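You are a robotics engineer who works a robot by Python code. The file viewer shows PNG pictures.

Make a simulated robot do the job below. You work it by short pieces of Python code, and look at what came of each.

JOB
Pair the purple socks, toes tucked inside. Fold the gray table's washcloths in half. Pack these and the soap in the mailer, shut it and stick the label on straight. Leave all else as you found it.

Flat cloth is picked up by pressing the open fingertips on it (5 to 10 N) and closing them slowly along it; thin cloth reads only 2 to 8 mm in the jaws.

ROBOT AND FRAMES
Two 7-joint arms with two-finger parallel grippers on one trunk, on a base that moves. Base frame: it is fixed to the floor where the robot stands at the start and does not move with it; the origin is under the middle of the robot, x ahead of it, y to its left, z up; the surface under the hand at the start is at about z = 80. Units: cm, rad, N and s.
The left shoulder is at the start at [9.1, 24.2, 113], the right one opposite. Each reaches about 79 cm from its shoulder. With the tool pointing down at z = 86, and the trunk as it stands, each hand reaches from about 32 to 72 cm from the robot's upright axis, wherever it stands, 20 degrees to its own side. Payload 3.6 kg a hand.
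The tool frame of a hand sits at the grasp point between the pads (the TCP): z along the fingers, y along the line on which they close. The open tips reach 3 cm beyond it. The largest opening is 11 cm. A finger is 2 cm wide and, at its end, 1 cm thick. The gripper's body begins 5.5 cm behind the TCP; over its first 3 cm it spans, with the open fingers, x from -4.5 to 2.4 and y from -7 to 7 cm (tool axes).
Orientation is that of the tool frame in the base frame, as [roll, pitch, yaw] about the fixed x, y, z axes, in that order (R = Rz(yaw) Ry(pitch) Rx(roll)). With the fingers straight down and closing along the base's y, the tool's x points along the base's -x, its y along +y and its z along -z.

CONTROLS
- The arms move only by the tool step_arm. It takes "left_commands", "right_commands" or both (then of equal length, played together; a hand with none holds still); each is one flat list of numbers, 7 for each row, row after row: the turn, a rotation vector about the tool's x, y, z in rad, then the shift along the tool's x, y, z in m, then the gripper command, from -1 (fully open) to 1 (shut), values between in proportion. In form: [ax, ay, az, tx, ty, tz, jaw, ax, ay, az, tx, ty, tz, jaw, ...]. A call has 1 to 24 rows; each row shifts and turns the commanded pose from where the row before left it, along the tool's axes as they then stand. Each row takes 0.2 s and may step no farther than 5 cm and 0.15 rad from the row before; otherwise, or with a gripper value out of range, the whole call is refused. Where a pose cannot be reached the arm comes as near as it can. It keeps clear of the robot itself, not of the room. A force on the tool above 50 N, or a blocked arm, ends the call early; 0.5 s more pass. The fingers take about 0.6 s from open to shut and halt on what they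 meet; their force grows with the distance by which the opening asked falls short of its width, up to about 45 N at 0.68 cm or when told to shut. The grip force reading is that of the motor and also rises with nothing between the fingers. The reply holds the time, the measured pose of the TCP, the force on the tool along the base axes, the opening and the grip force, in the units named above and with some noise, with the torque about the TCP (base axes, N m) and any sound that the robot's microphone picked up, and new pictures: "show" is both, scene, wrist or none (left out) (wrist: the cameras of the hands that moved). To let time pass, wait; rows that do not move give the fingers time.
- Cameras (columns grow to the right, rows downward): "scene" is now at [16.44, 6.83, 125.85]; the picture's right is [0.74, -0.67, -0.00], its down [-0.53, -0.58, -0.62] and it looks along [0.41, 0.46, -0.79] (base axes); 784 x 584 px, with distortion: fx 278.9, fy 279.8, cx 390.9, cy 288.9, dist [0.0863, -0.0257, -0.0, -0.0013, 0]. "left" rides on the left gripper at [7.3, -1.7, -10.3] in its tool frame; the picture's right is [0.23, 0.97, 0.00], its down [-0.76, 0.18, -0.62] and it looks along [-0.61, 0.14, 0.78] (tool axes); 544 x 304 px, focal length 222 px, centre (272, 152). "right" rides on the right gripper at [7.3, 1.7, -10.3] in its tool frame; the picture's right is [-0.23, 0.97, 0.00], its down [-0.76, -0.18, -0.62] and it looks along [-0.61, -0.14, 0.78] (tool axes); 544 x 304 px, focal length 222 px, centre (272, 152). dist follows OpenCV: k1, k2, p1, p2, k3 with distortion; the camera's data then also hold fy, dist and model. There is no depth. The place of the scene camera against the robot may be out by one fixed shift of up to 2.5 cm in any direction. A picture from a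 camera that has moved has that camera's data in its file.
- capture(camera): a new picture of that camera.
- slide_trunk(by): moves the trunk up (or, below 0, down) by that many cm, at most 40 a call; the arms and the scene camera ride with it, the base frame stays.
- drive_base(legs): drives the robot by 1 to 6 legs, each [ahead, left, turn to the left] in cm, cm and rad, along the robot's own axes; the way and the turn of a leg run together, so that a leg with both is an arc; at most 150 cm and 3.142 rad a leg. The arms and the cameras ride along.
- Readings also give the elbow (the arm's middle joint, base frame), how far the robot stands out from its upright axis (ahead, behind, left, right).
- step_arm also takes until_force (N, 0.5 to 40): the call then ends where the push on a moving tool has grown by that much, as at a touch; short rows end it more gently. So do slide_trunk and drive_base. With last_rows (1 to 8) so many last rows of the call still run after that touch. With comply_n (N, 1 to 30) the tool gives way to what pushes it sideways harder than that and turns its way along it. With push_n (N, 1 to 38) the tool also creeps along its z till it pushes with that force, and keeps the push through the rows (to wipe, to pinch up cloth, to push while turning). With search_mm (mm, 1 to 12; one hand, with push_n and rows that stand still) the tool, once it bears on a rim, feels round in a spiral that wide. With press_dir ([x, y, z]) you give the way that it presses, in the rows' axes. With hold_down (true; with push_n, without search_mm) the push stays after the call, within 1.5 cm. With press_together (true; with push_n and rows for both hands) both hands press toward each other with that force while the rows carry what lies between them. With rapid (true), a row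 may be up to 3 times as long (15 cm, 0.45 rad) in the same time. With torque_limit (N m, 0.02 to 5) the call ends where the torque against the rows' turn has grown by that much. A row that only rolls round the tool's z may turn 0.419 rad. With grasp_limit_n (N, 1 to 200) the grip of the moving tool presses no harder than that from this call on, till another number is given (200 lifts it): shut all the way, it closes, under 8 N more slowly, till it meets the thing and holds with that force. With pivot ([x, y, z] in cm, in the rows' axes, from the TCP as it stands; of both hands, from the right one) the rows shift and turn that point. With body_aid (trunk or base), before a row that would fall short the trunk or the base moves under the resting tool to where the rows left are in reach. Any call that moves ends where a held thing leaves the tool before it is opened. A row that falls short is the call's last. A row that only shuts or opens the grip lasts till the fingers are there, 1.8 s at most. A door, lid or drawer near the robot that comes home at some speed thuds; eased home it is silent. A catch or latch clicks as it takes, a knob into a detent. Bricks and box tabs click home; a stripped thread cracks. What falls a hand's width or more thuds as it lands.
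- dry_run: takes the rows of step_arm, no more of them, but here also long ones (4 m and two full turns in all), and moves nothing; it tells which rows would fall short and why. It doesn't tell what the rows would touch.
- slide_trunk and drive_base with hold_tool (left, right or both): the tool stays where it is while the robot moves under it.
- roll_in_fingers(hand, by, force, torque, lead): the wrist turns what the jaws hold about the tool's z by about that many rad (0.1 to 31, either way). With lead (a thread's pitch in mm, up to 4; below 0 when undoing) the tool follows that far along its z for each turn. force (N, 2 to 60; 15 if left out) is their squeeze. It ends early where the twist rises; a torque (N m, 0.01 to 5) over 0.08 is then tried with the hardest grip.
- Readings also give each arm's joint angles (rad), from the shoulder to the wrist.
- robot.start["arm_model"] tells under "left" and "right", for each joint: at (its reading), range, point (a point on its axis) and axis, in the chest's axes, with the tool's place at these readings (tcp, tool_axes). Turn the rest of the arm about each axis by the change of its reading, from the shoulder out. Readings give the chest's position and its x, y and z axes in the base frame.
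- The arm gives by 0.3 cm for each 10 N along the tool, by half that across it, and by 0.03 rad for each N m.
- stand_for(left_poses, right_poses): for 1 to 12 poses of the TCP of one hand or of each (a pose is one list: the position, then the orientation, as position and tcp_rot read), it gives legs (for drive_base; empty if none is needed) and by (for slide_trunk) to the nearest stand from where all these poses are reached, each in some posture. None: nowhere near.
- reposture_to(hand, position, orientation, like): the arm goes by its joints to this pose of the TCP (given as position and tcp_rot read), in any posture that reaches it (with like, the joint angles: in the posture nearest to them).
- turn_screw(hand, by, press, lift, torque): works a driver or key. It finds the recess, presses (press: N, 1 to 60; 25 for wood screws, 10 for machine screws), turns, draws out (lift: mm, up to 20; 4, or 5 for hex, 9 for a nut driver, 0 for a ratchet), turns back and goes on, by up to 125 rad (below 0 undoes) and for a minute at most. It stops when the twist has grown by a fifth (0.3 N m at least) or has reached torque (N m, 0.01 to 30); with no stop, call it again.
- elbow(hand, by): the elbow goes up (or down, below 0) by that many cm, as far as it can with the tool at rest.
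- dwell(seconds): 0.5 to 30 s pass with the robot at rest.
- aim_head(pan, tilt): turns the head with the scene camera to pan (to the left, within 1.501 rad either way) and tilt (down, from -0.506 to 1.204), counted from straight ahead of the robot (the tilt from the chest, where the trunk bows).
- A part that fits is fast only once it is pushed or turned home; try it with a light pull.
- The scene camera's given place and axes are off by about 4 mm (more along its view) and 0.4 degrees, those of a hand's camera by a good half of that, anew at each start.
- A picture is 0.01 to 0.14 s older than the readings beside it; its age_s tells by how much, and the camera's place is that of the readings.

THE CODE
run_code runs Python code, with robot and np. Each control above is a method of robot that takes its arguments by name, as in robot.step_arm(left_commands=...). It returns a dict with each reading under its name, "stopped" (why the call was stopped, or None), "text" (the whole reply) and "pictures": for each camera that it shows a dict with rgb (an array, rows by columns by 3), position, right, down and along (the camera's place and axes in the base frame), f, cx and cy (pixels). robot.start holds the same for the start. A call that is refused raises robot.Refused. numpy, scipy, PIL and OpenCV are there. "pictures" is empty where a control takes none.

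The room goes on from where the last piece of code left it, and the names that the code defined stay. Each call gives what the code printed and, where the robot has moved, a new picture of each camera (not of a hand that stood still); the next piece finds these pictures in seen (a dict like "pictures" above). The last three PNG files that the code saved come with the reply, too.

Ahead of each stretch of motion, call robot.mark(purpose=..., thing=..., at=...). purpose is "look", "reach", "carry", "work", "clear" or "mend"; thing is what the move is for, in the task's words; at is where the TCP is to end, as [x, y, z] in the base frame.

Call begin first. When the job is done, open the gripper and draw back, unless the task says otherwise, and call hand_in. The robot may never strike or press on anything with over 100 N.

Request:
begin()

```text
The code runs in /workdir/runs/start0.
clock: 0.0
left_position: [36.94, 39.51, 99.02]
left_tcp_rot: [3.136, -0.003, -3.133]
left_force: [0.0, 0.0, 0.0]
left_ft_torque: [0.0, 0.0, 0.0]
left_gripper_width: 11.0
left_grasp_force: 0.0
left_joint angles: [0.942, 1.499, -0.527, 2.215, 2.454, -2.229, 1.497]
left_elbow: [13.49, 55.19, 111.99]
right_position: [49.97, 1.44, 101.2]
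right_tcp_rot: [-3.138, -0.009, -3.137]
right_force: [0.0, 0.0, 0.0]
right_ft_torque: [0.0, 0.0, 0.0]
right_gripper_width: 11.0
right_grasp_force: 0.1
right_joint angles: [2.077, 0.126, -1.744, 1.447, -1.806, 1.796, -2.428]
right_elbow: [39.21, -25.2, 121.9]
trunk travel left (down, up): [-24.7, 51.6]
robot x, y, heading: [-0.02, 0.32, -0.003]
stands out: [56.0, 27.0, 62.0, 32.0]
chest position: [7.23, 0.01, 113.36]
chest axes: [[0.9798, 0.0, -0.1998], [0.0, 1.0, -0.0002], [0.1998, 0.0002, 0.9798]]
head pan, tilt: [0.838, 0.904]
at 0 s; pictures: scene, right, left
```

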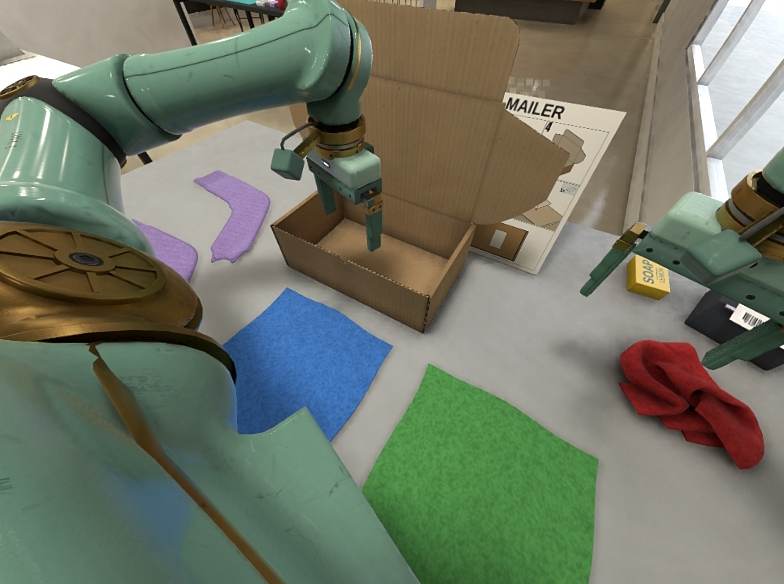

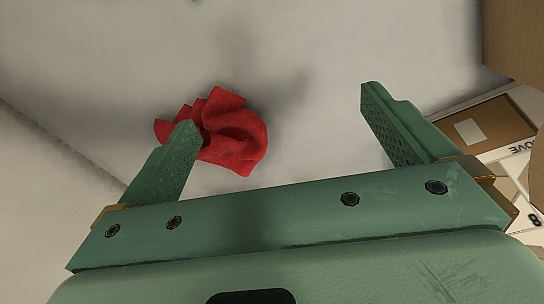

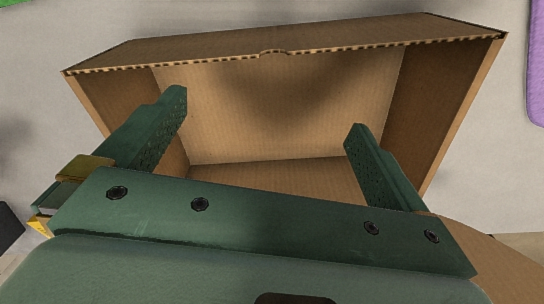

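```python
import numpy as np, cv2
from PIL import Image
print(robot.start.keys())
print(robot.start['text'] if 'text' in robot.start else '')
for k,v in robot.start['pictures'].items():
    print(k,{kk:(vv if kk!='rgb' else vv.shape) for kk,vv in v.items()})
print(robot.start['arm_model'])
print([m for m in dir(robot) if not m.startswith('_')])
im=robot.start['pictures']['scene']['rgb']
Image.fromarray(im).resize((1568,1168),Image.LANCZOS).save('s0.png')
```

```text
dict_keys(['stopped', 'text', 'clock', 'left_position', 'left_tcp_rot', 'left_force', 'left_ft_torque', 'left_gripper_width', 'left_grasp_force', 'left_joint angles', 'left_elbow', 'right_position', 'right_tcp_rot', 'right_force', 'right_ft_torque', 'right_gripper_width', 'right_grasp_force', 'right_joint angles', 'right_elbow', 'trunk travel left (down, up)', 'robot x, y, heading', 'stands out', 'chest position', 'chest axes', 'head pan, tilt', 'pictures', 'arm_model'])
clock: 0.0
left_position: [36.94, 39.51, 99.02]
left_tcp_rot: [3.136, -0.003, -3.133]
left_force: [0.0, 0.0, 0.0]
left_ft_torque: [0.0, 0.0, 0.0]
left_gripper_width: 11.0
left_grasp_force: 0.0
left_joint angles: [0.942, 1.499, -0.527, 2.215, 2.454, -2.229, 1.497]
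left_elbow: [13.49, 55.19, 111.99]
right_position: [49.97, 1.44, 101.2]
right_tcp_rot: [-3.138, -0.009, -3.137]
right_force: [0.0, 0.0, 0.0]
right_ft_torque: [0.0, 0.0, 0.0]
right_gripper_width: 11.0
right_grasp_force: 0.1
right_joint angles: [2.077, 0.126, -1.744, 1.447, -1.806, 1.796, -2.428]
right_elbow: [39.21, -25.2, 121.9]
trunk travel left (down, up): [-24.7, 51.6]
robot x, y, heading: [-0.02, 0.32, -0.003]
stands out: [56.0, 27.0, 62.0, 32.0]
chest position: [7.23, 0.01, 113.36]
chest axes: [[0.9798, 0.0, -0.1998], [0.0, 1.0, -0.0002], [0.1998, 0.0002, 0.9798]]
head pan, tilt: [0.838, 0.904]
scene {'position': array([ 16.44,   6.83, 125.85]), 'right': array([ 7.434e-01, -6.688e-01, -3.000e-04]), 'down': array([-0.5258, -0.5842, -0.6183]), 'along': array([ 0.4134,  0.4598, -0.786 ]), 'f': 278.9, 'cx': 390.9, 'cy': 288.9, 'fy': 279.8, 'dist': array([ 0.0863, -0.0257, -0.    , -0.0013,  0.    ]), 'model': 'radial', 'age_s': 0.026, 'rgb': (584, 784, 3)}
right {'position': array([ 42.73,   3.19, 111.49]), 'right': array([ 0.2228,  0.9749, -0.0072]), 'down': array([ 0.7674, -0.1708,  0.618 ]), 'along': array([ 0.6012, -0.1433, -0.7861]), 'f': 222.4, 'cx': 272.0, 'cy': 152.0, 'age_s': 0.057, 'rgb': (304, 544, 3)}
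left {'position': array([ 29.68,  37.67, 109.39]), 'right': array([-0.2337,  0.9724,  0.0044]), 'down': array([0.763 , 0.1805, 0.6207]), 'along': array([ 0.6027,  0.1484, -0.784 ]), 'f': 222.4, 'cx': 272.0, 'cy': 152.0, 'age_s': 0.034, 'rgb': (304, 544, 3)}
{'left': {'at': [0.94318, 1.49959, -0.52744, 2.2143, 2.45306, -2.22948, 1.49802], 'range': [[-1.15192, 2.96706], [-0.40143, 2.56563], [-2.56563, 2.56563], [0.03491, 2.51327], [-2.86234, 2.86234], [-2.86234, 2.86234], [-3.00197, 3.00197]], 'point': [[1.93, 17.34, 0.02], [1.93, 24.15, 0.02], [2.47, 33.48, -0.37], [6.39, 55.16, -0.09], [14.54, 51.65, 3.74], [28.18, 39.37, 10.57], [29.26, 39.39, 5.18]], 'axis': [[0.0, -1.0, -0.0002], [0.5868, -0.0001, 0.8098], [-0.0575, -0.9975, 0.0415], [0.4025, -0.0612, -0.9134], [-0.6963, 0.6272, -0.3489], [-0.9444, -0.0726, 0.3207], [-0.1962, -0.0052, 0.9806]], 'slides': [False, False, False, False, False, False, False], 'tcp': [31.91, 39.46, -8.06], 'tool_axes': [[-0.9805, -0.0082, -0.1962], [-0.009, 1.0, 0.0035], [0.1962, 0.0052, -0.9806]]}, 'right': {'at': [2.07659, 0.12619, -1.74376, 1.4467, -1.80711, 1.79559, -2.42845], 'range': [[-1.15192, 2.96706], [-0.40143, 2.56563], [-2.56563, 2.56563], [0.03491, 2.51327], [-2.86234, 2.86234], [-2.86234, 2.86234], [-3.00197, 3.00197]], 'point': [[1.93, -17.39, 0.01], [1.93, -24.19, 0.01], [10.05, -25.37, 4.52], [29.56, -25.27, 14.76], [34.75, -17.2, 15.91], [40.58, 1.49, 15.32], [41.63, 1.47, 9.93]], 'axis': [[0.0, -1.0, -0.0002], [0.485, 0.0002, -0.8745], [0.8676, -0.1259, 0.4811], [-0.4588, 0.1705, 0.872], [0.2977, 0.9542, -0.0299], [-0.4629, 0.6497, -0.603], [0.1925, -0.0038, -0.9813]], 'slides': [False, False, False, False, False, False, False], 'tcp': [44.23, 1.42, -3.32], 'tool_axes': [[-0.9813, -0.0058, -0.1925], [-0.005, 1.0, -0.0049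], [0.1925, -0.0038, -0.9813]]}}
['Refused', 'start']
at 0 s; pictures: s0.png
```

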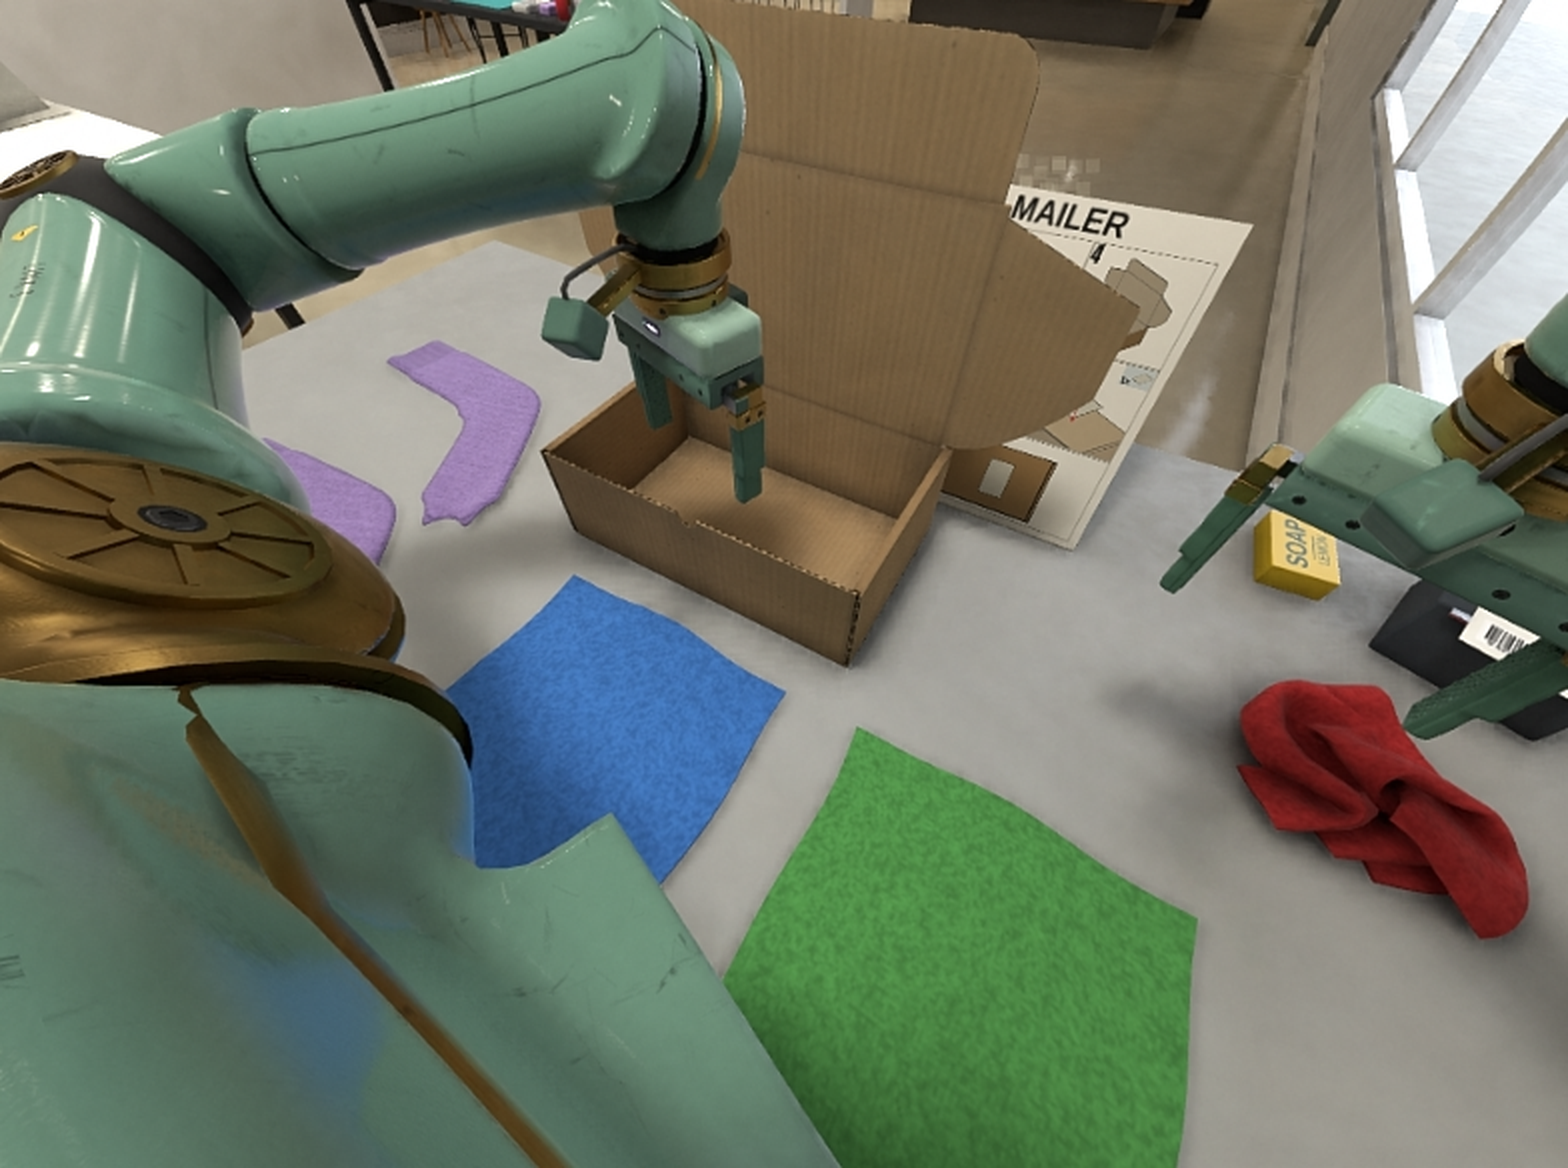

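```python
from scipy.spatial.transform import Rotation as Rot
def Kmat(p): return np.array([[p['f'],0,p['cx']],[0,p.get('fy',p['f']),p['cy']],[0,0,1.]])
def Rcam(p): return np.array([p['right'],p['down'],p['along']],float)
def dist(p): return np.array(p.get('dist',np.zeros(5)),float)
def ray(p,u,v):
    n=cv2.undistortPointsIter(np.array([[[u,v]]],float),Kmat(p),dist(p),None,None,(3,100,1e-9))[0,0]
    d=Rcam(p).T@np.array([n[0],n[1],1.]); return d/np.linalg.norm(d)
def hit(p,u,v,z=80.):
    d=ray(p,u,v); o=np.array(p['position'],float); return o+d*(z-o[2])/d[2]
def proj(p,P):
    P=np.atleast_2d(np.array(P,float)); c=(P-np.array(p['position']))@Rcam(p).T
    x=c[:,0]/c[:,2]; y=c[:,1]/c[:,2]; k1,k2,p1,p2,k3=dist(p); r2=x*x+y*y
    f=1+k1*r2+k2*r2**2+k3*r2**3
    xd=x*f+2*p1*x*y+p2*(r2+2*x*x); yd=y*f+p1*(r2+2*y*y)+2*p2*x*y
    uv=np.stack([p['f']*xd+p['cx'],p.get('fy',p['f'])*yd+p['cy']],1)
    uv[(c[:,2]<=0.1)|(r2>3.6)]=-1e4
    return uv
def tri(obs):
    A=np.zeros((3,3));b=np.zeros(3)
    for p,u,v in obs:
        d=ray(p,u,v);M=np.eye(3)-np.outer(d,d);A+=M;b+=M@np.array(p['position'])
    X=np.linalg.solve(A,b)
    return X,[float(np.linalg.norm(np.cross(X-np.array(p['position']),ray(p,u,v)))) for p,u,v in obs]
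def ortho(p,x0,x1,y0,y1,z=80.,s=10,name=None,grid=5):
    # up = +x, left = +y
    xs=x1-(np.arange(int((x1-x0)*s))+.5)/s; ys=y1-(np.arange(int((y1-y0)*s))+.5)/s
    X,Y=np.meshgrid(xs,ys,indexing='ij')
    uv=proj(p,np.stack([X.ravel(),Y.ravel(),np.full(X.size,z)],1)).astype(np.float32)
    im=cv2.remap(p['rgb'],uv[:,0].reshape(X.shape),uv[:,1].reshape(X.shape),cv2.INTER_CUBIC)
    raw=im.copy()
    if grid:
        ov=im.copy()
        for x in np.arange(np.ceil(x0/grid)*grid,x1,grid):
            r=int((x1-x)*s); cv2.line(ov,(0,r),(im.shape[1],r),(255,255,0),1)
        for y in np.arange(np.ceil(y0/grid)*grid,y1,grid):
            c=int((y1-y)*s); cv2.line(ov,(c,0),(c,im.shape[0]),(255,255,0),1)
        im=cv2.addWeighted(ov,.3,im,.7,0)
        for x in np.arange(np.ceil(x0/grid)*grid,x1,grid):
            cv2.putText(im,'%g'%x,(2,int((x1-x)*s)-2),0,.45,(255,0,0),1)
        for y in np.arange(np.ceil(y0/grid)*grid,y1,grid):
            cv2.putText(im,'%g'%y,(int((y1-y)*s)+2,12),0,.45,(255,0,0),1)
    if name: Image.fromarray(im).save(name)
    return raw
def crop(p,u0,v0,u1,v1,s,name,ticks=True):
    im=p['rgb'] if isinstance(p,dict) else p
    c=cv2.resize(im[v0:v1,u0:u1],None,fx=s,fy=s,interpolation=cv2.INTER_CUBIC)
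    if ticks:
        st=10 if s>=5 else (20 if s>=3 else 50)
        for u in range((u0//st+1)*st,u1,st):
            x=int((u-u0+.5)*s); cv2.line(c,(x,0),(x,8),(255,0,0),1); cv2.putText(c,str(u),(x-12,20),0,.4,(255,0,0),1)
        for v in range((v0//st+1)*st,v1,st):
            y=int((v-v0+.5)*s); cv2.line(c,(0,y),(8,y),(255,0,0),1); cv2.putText(c,str(v),(10,y+4),0,.4,(255,0,0),1)
    Image.fromarray(c).save(name)
S0=robot.start['pictures']['scene']; L0=robot.start['pictures']['left']; R0=robot.start['pictures']['right']
ortho(S0,0,85,-30,100,s=10,name='o0.png')
robot.mark(purpose='look',thing='the red cloth, soap and label',at=[49.97,1.44,101.2])
r=robot.aim_head(pan=-0.25,tilt=0.85)
S1=r['pictures']['scene']; print(r['text'])
crop(S1,0,0,784,584,2,'s1.png')
```

```text
clock: 1.7
left_position: [36.94, 39.51, 99.02]
left_tcp_rot: [3.136, -0.003, -3.133]
left_force: [0.1, 0.0, -0.1]
left_ft_torque: [-0.01, 0.01, 0.0]
left_gripper_width: 11.0
left_grasp_force: 0.0
left_joint angles: [0.942, 1.499, -0.527, 2.215, 2.454, -2.229, 1.497]
left_elbow: [13.49, 55.19, 111.99]
right_position: [49.97, 1.44, 101.2]
right_tcp_rot: [-3.138, -0.009, -3.137]
right_force: [0.0, 0.2, 0.1]
right_ft_torque: [-0.02, 0.0, 0.0]
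right_gripper_width: 11.0
right_grasp_force: 0.0
right_joint angles: [2.077, 0.126, -1.744, 1.447, -1.806, 1.796, -2.428]
right_elbow: [39.21, -25.2, 121.9]
trunk travel left (down, up): [-24.7, 51.6]
robot x, y, heading: [-0.02, 0.32, -0.003]
stands out: [56.0, 27.0, 62.0, 32.0]
chest position: [7.23, 0.01, 113.36]
chest axes: [[0.9798, 0.0, -0.1998], [0.0, 1.0, -0.0002], [0.1998, 0.0002, 0.9798]]
head pan, tilt: [-0.25, 0.848]
at 2 s; pictures: scene, o0.png, s1.png
```

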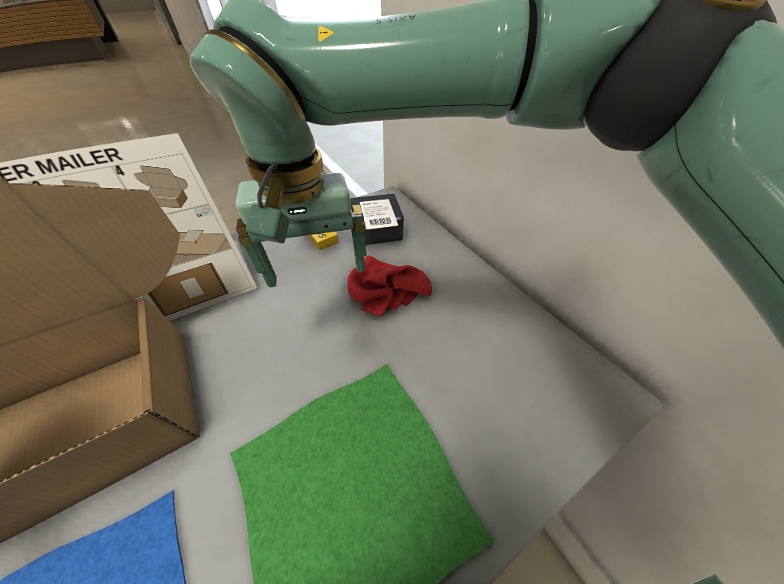

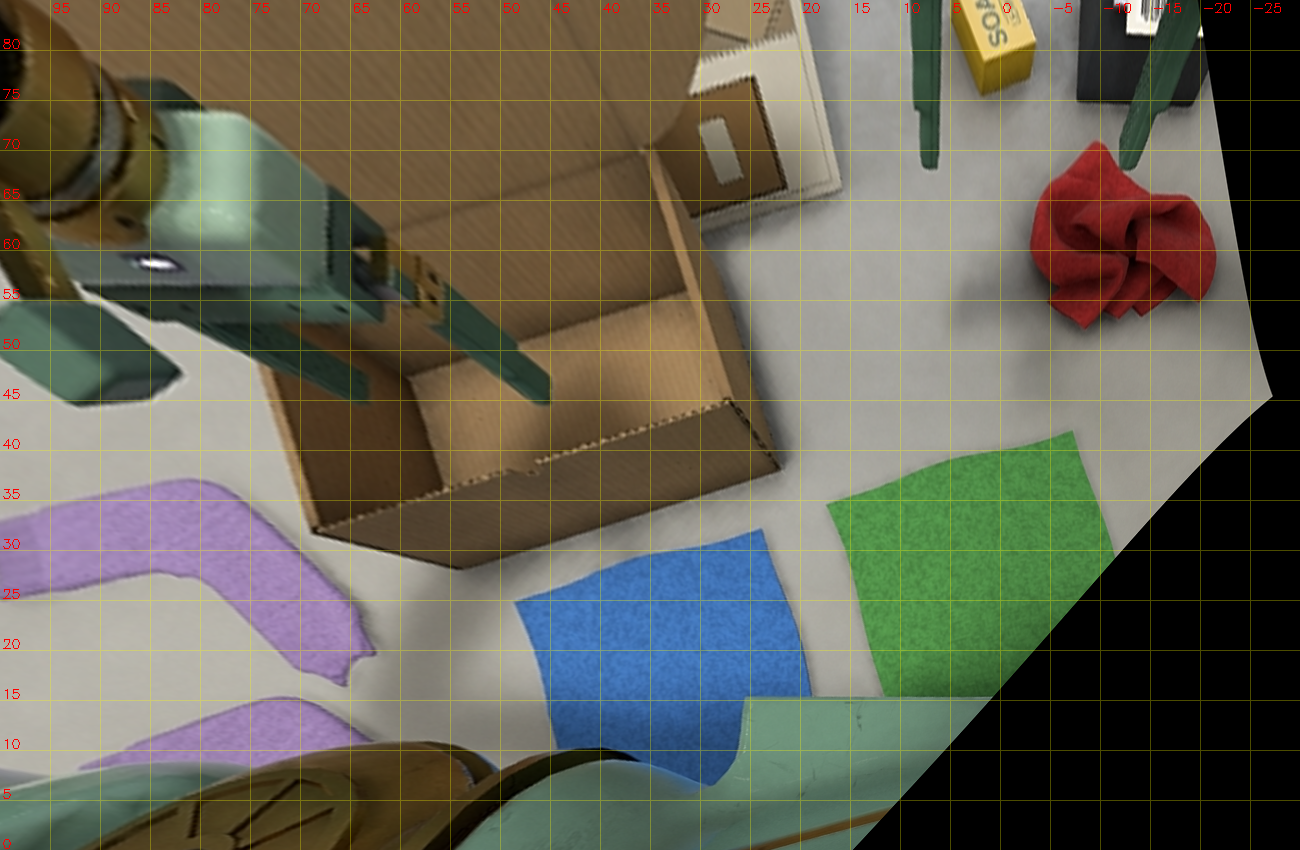

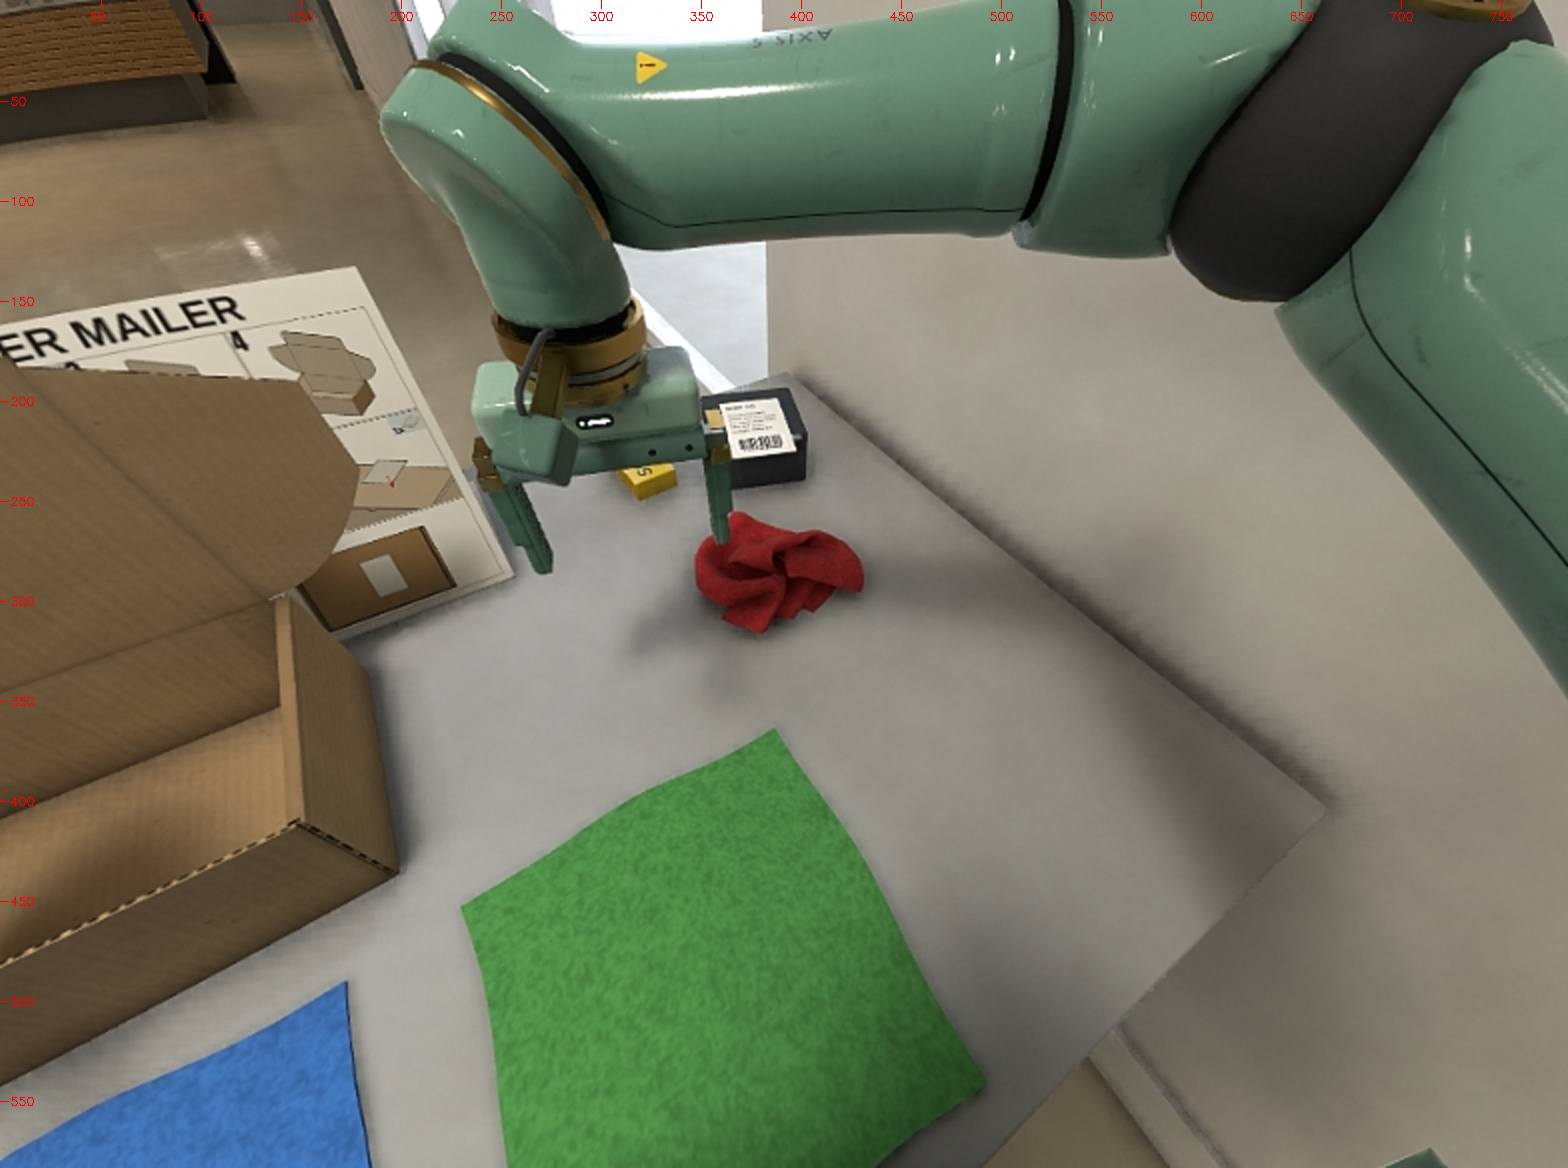

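```python
ortho(S1,0,100,-60,50,s=10,name='o1.png')
for uv in [(663,404),(545,527),(493,583),(393,186),(232,188)]: print(hit(S1,*uv))
robot.mark(purpose='look',thing='the purple socks',at=[36.94,39.51,99.02])
r=robot.aim_head(pan=1.45,tilt=0.6)
S2=r['pictures']['scene']
crop(S2,0,0,784,584,2,'s2.png')
ortho(S2,-30,70,30,160,s=10,name='o2.png')
```

```text
[ 25.5364608  -47.70520795  80.        ]
[ 16.85179334 -21.20157965  80.        ]
[ 14.13278115 -12.74309589  80.        ]
[101.56602658 -23.93176868  80.        ]
[111.30266755  24.92336635  80.        ]
at 4 s; pictures: scene, o1.png, s2.png, o2.png
```

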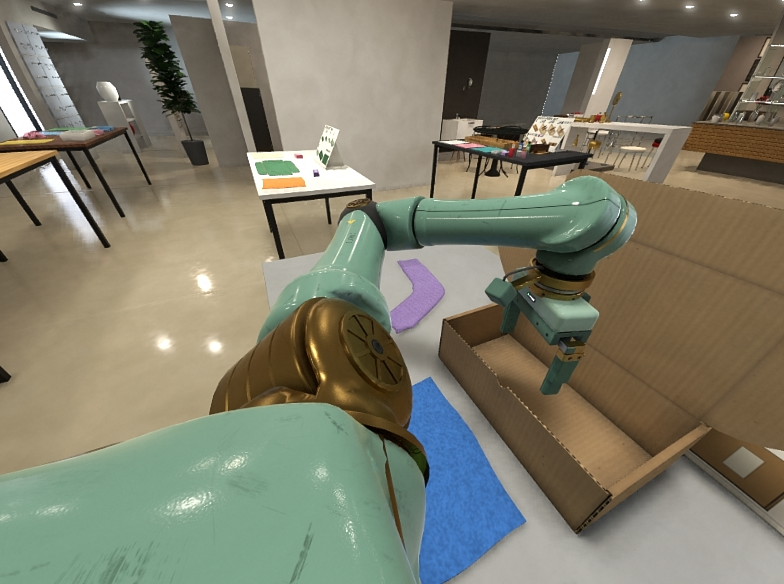

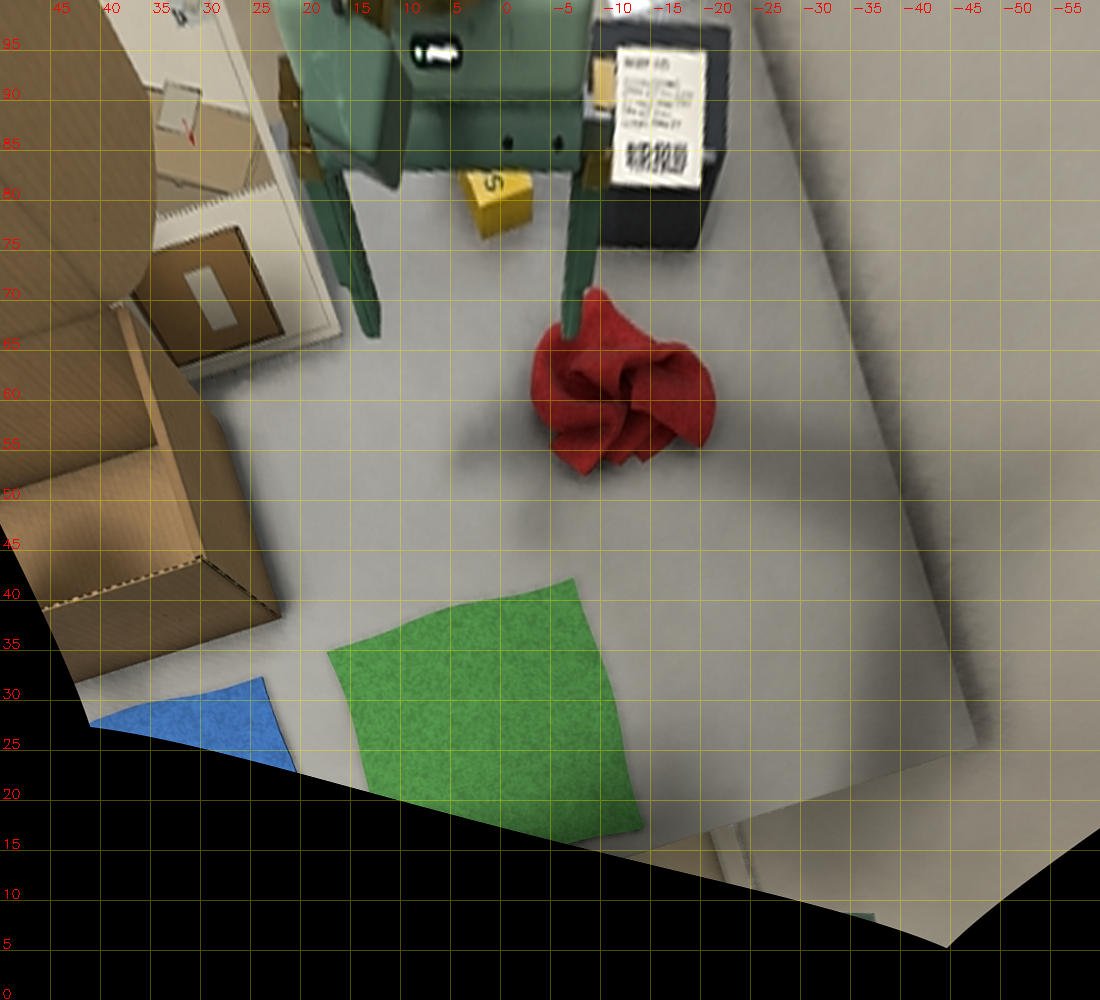

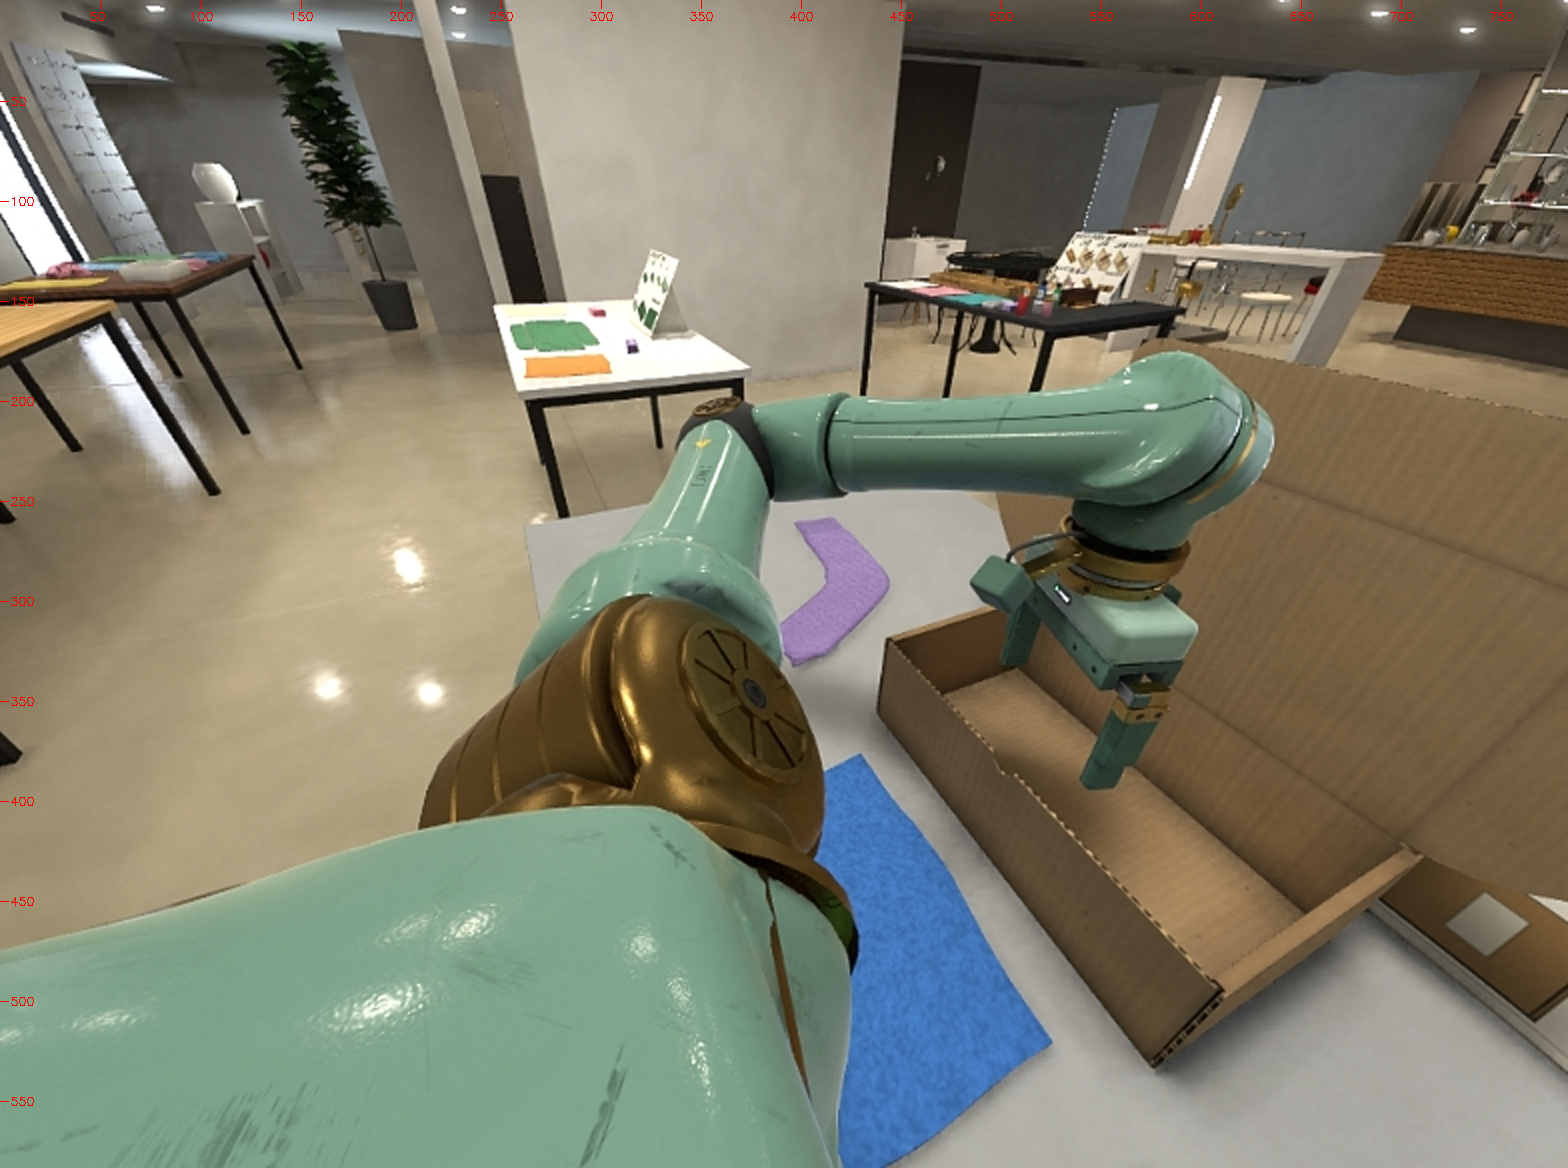

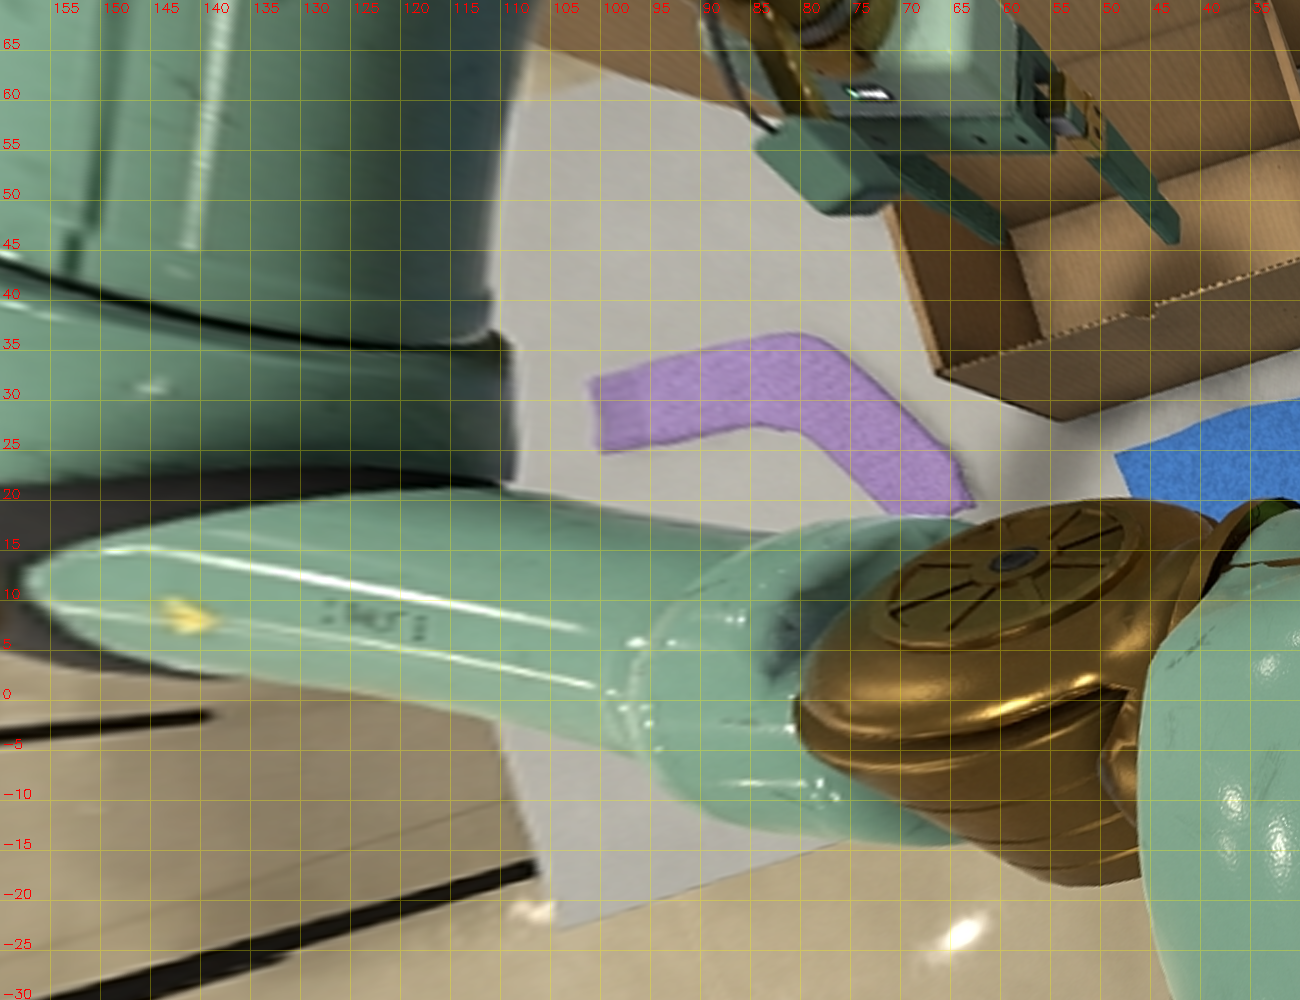

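```python
crop(S0,600,320,784,490,7,'a.png')
crop(S0,120,150,300,300,7,'b.png')
crop(R0,130,60,300,200,7,'c.png')
```

```text
at 4 s; pictures: a.png, b.png, c.png
```

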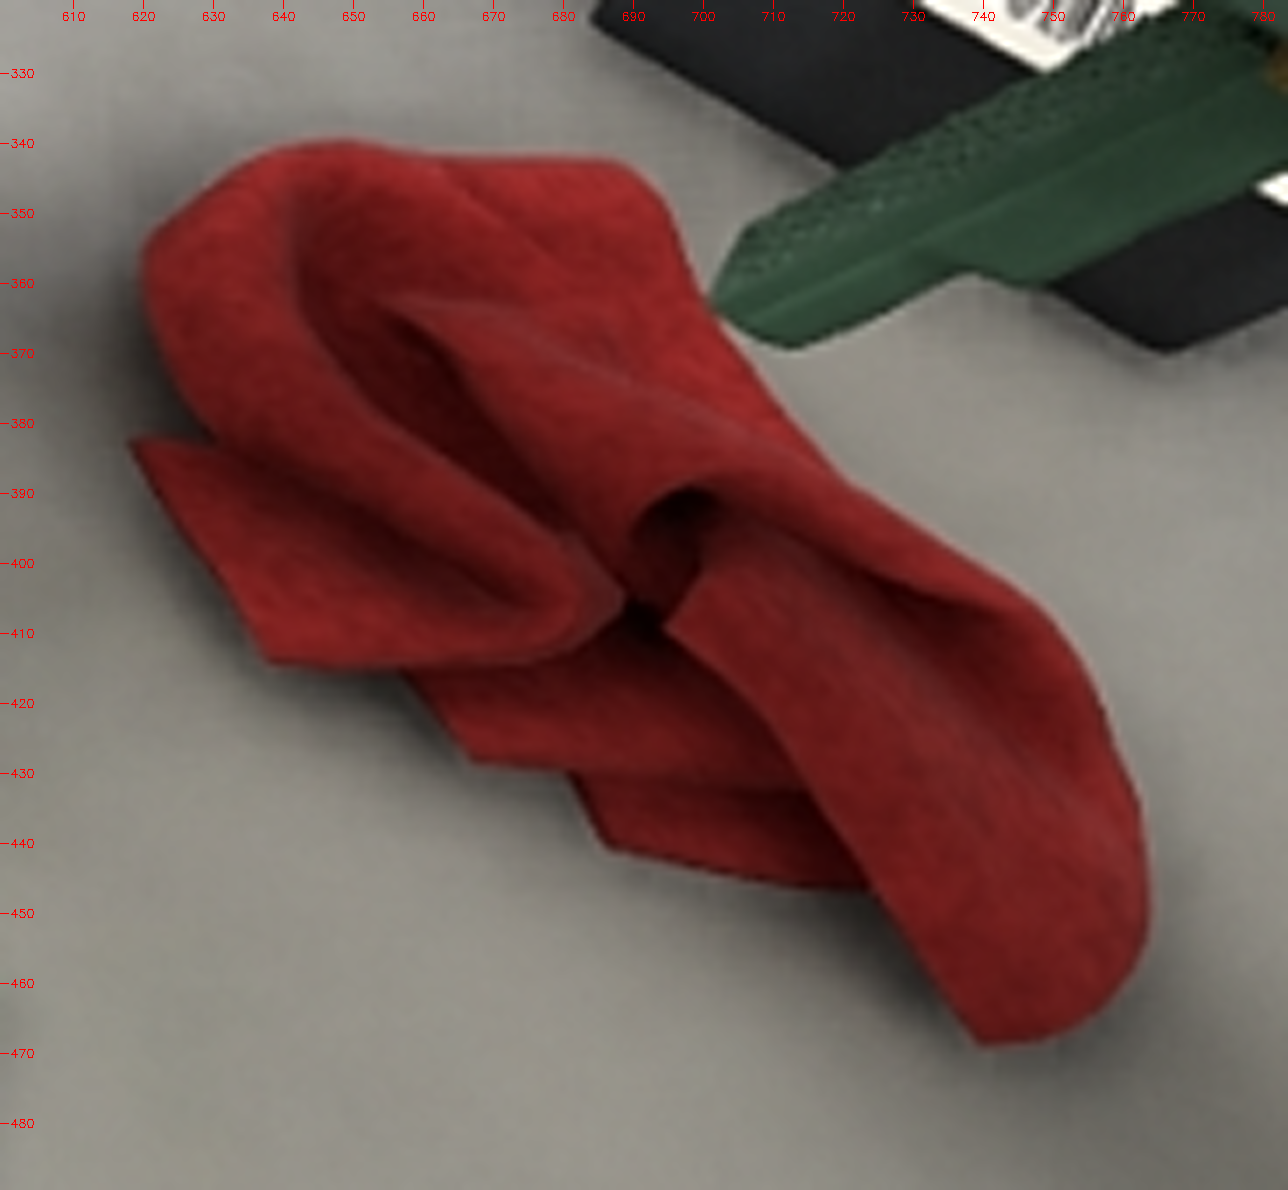

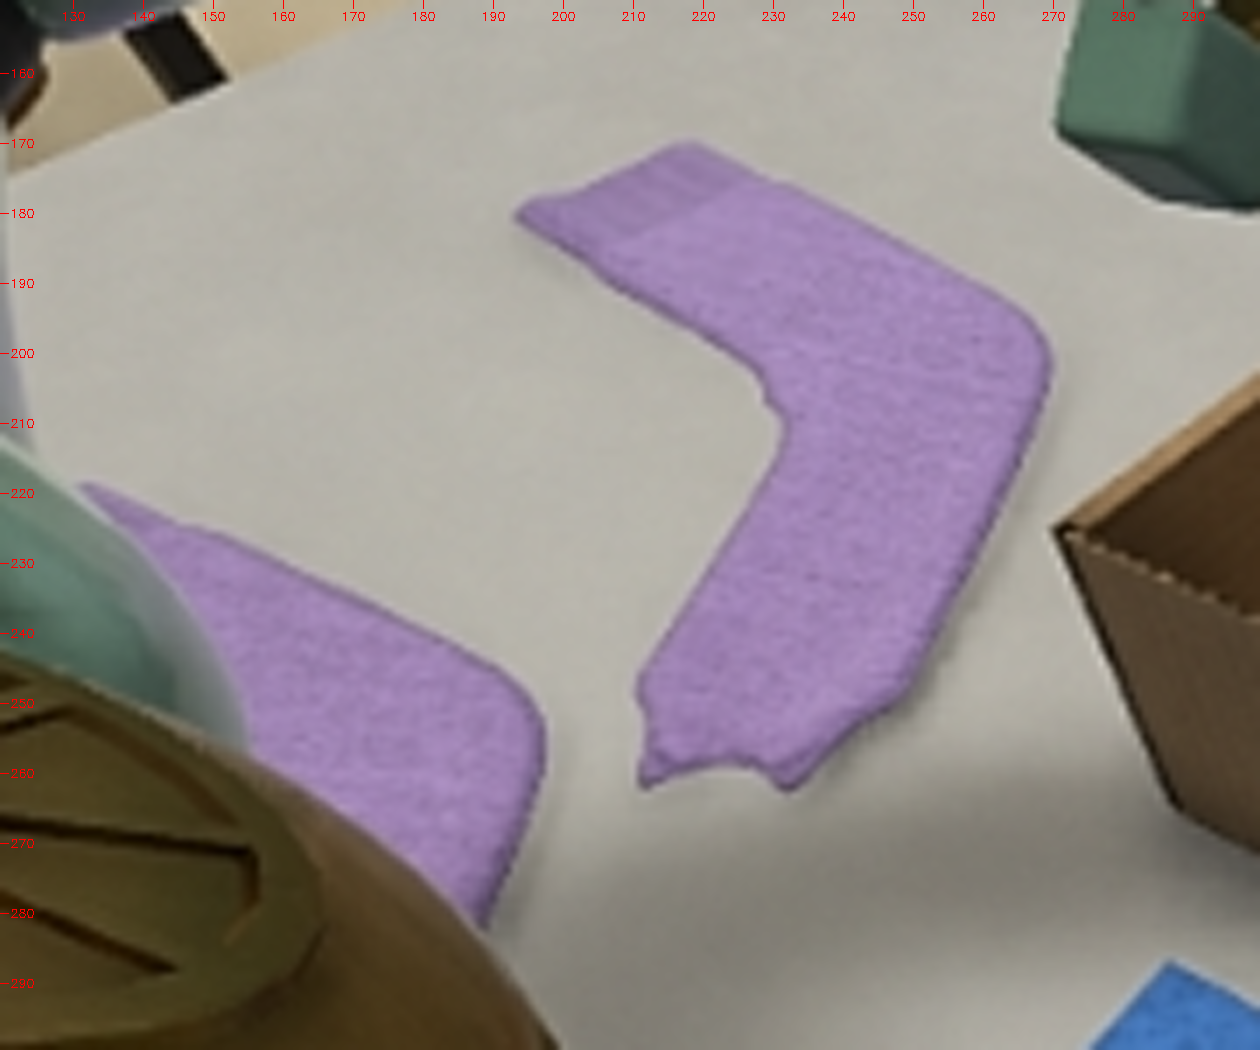

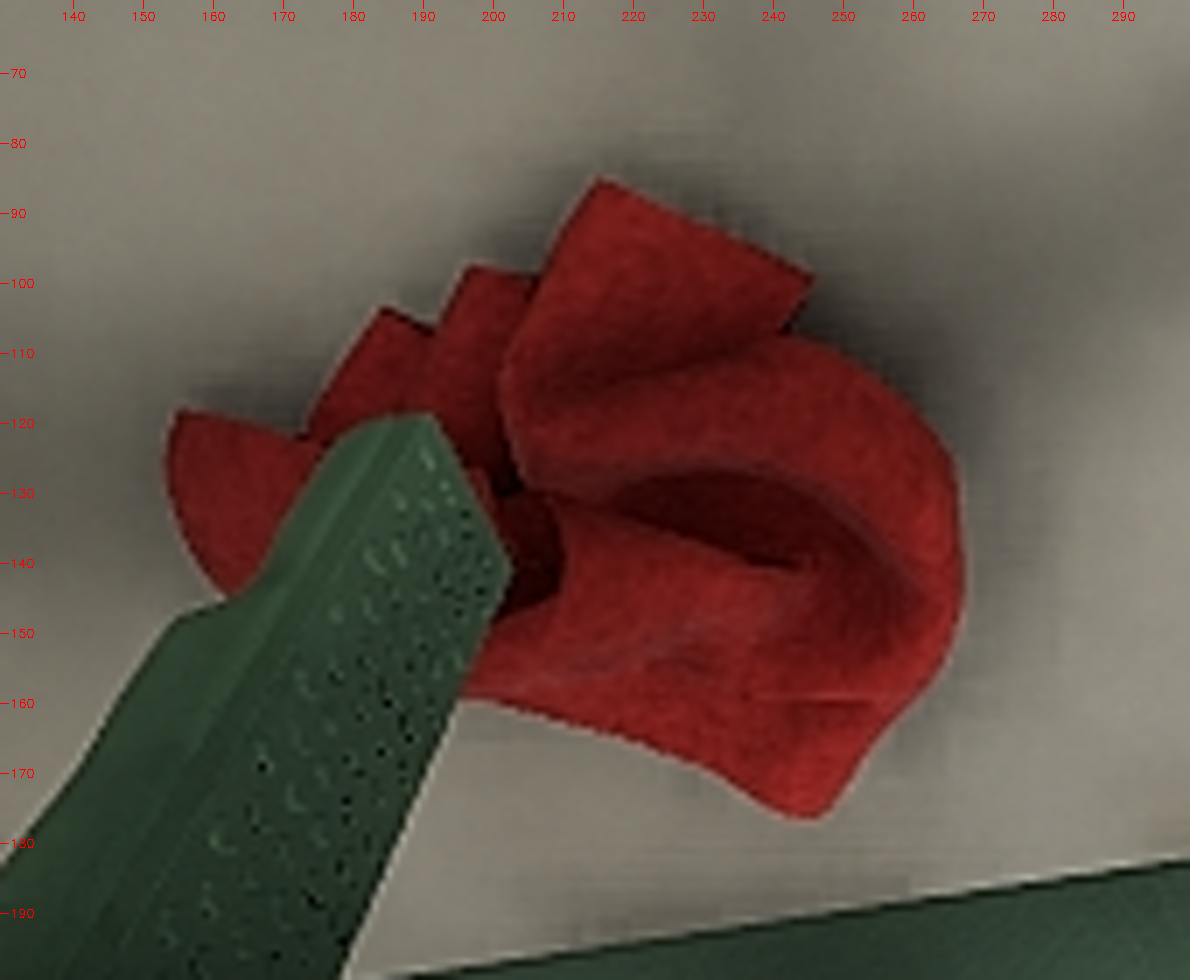

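```python
TH=0.307
def Rz(t): return Rot.from_euler('z',t).as_matrix()
RT=Rz(TH)
def B(p): return RT@np.array(p,float)      # table -> base
def T(p): return RT.T@np.array(p,float)    # base -> table
D0=np.diag([-1.,1,-1])
def ori(yaw=0,lean=(0,0)):
    # table-frame tool orientation; yaw in deg; lean=(da,db) deg: fingers point toward +a / +b
    la,lb=np.radians(lean); v=np.array([lb,-la,0.])
    return Rot.from_rotvec(v).as_matrix()@Rz(np.radians(yaw))@D0
def rpy(Rt): return Rot.from_matrix(RT@Rt).as_euler('xyz')
def pose6(p,Rt): return [float(x) for x in list(B(p))+list(rpy(Rt))]
ST={}
def upd(r):
    for k,v in r.items():
        if k not in('pictures','text'): ST[k]=v
    return r
upd(robot.start); upd(r)
def cur(h): return T(ST[h+'_position']), RT.T@Rot.from_euler('xyz',ST[h+'_tcp_rot']).as_matrix()
def camT(p):
    q=dict(p)
    for k in('position','right','down','along'): q[k]=T(p[k])
    return q
def basepose():
    x,y,h=ST['robot x, y, heading']; t=T([x,y,0]); return t[0],t[1],h-TH
def show():
    for h in('left','right'):
        p,R=cur(h); print(h,'p',p.round(2),'z',R[:,2].round(2),'y',R[:,1].round(2),'F',T(ST[h+'_force']).round(1),'w',ST[h+'_gripper_width'],'g',ST[h+'_grasp_force'],'q',np.round(ST[h+'_joint angles'],2),'el',T(ST[h+'_elbow']).round(0))
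    print('base',np.round(basepose(),3),'chest',T(ST['chest position']).round(1),'clock',ST['clock'],'stopped',ST['stopped'])
S0t,S1t,S2t,L0t,R0t=[camT(p) for p in (S0,S1,S2,L0,R0)]
ortho(S0t,5,95,-55,110,s=8,name='o0.png')
show()
res=robot.stand_for(left_poses=[pose6([55,85,83],ori(0)),pose6([33,83,83],ori(0))],right_poses=[pose6([41,57,83],ori(0)),pose6([19,54,83],ori(0))])
print(res)
```

```text
left p [47.15 26.49 99.02] z [-0.    0.01 -1.  ] y [0.29 0.96 0.01] F [0.1 0.1 0.1] w 11.0 g 0.2 q [ 0.94  1.5  -0.53  2.22  2.45 -2.23  1.5 ] el [ 30.  49. 112.]
right p [ 48.07 -13.73 101.2 ] z [-0.01 -0.   -1.  ] y [ 0.3   0.95 -0.  ] F [0. 0. 0.] w 11.0 g 0.0 q [ 2.08  0.13 -1.74  1.45 -1.81  1.8  -2.43] el [ 30. -36. 122.]
base [ 0.078  0.311 -0.31 ] chest [  6.9  -2.2 113.4] clock 3.9 stopped None
{'stopped': None, 'text': 'legs: [[-30.0, 75.0, 0.0]]\nby: 0.0', 'legs': [[-30.0, 75.0, 0.0]], 'by': 0.0, 'pictures': {}}
at 4 s; pictures: scene, o0.png
```

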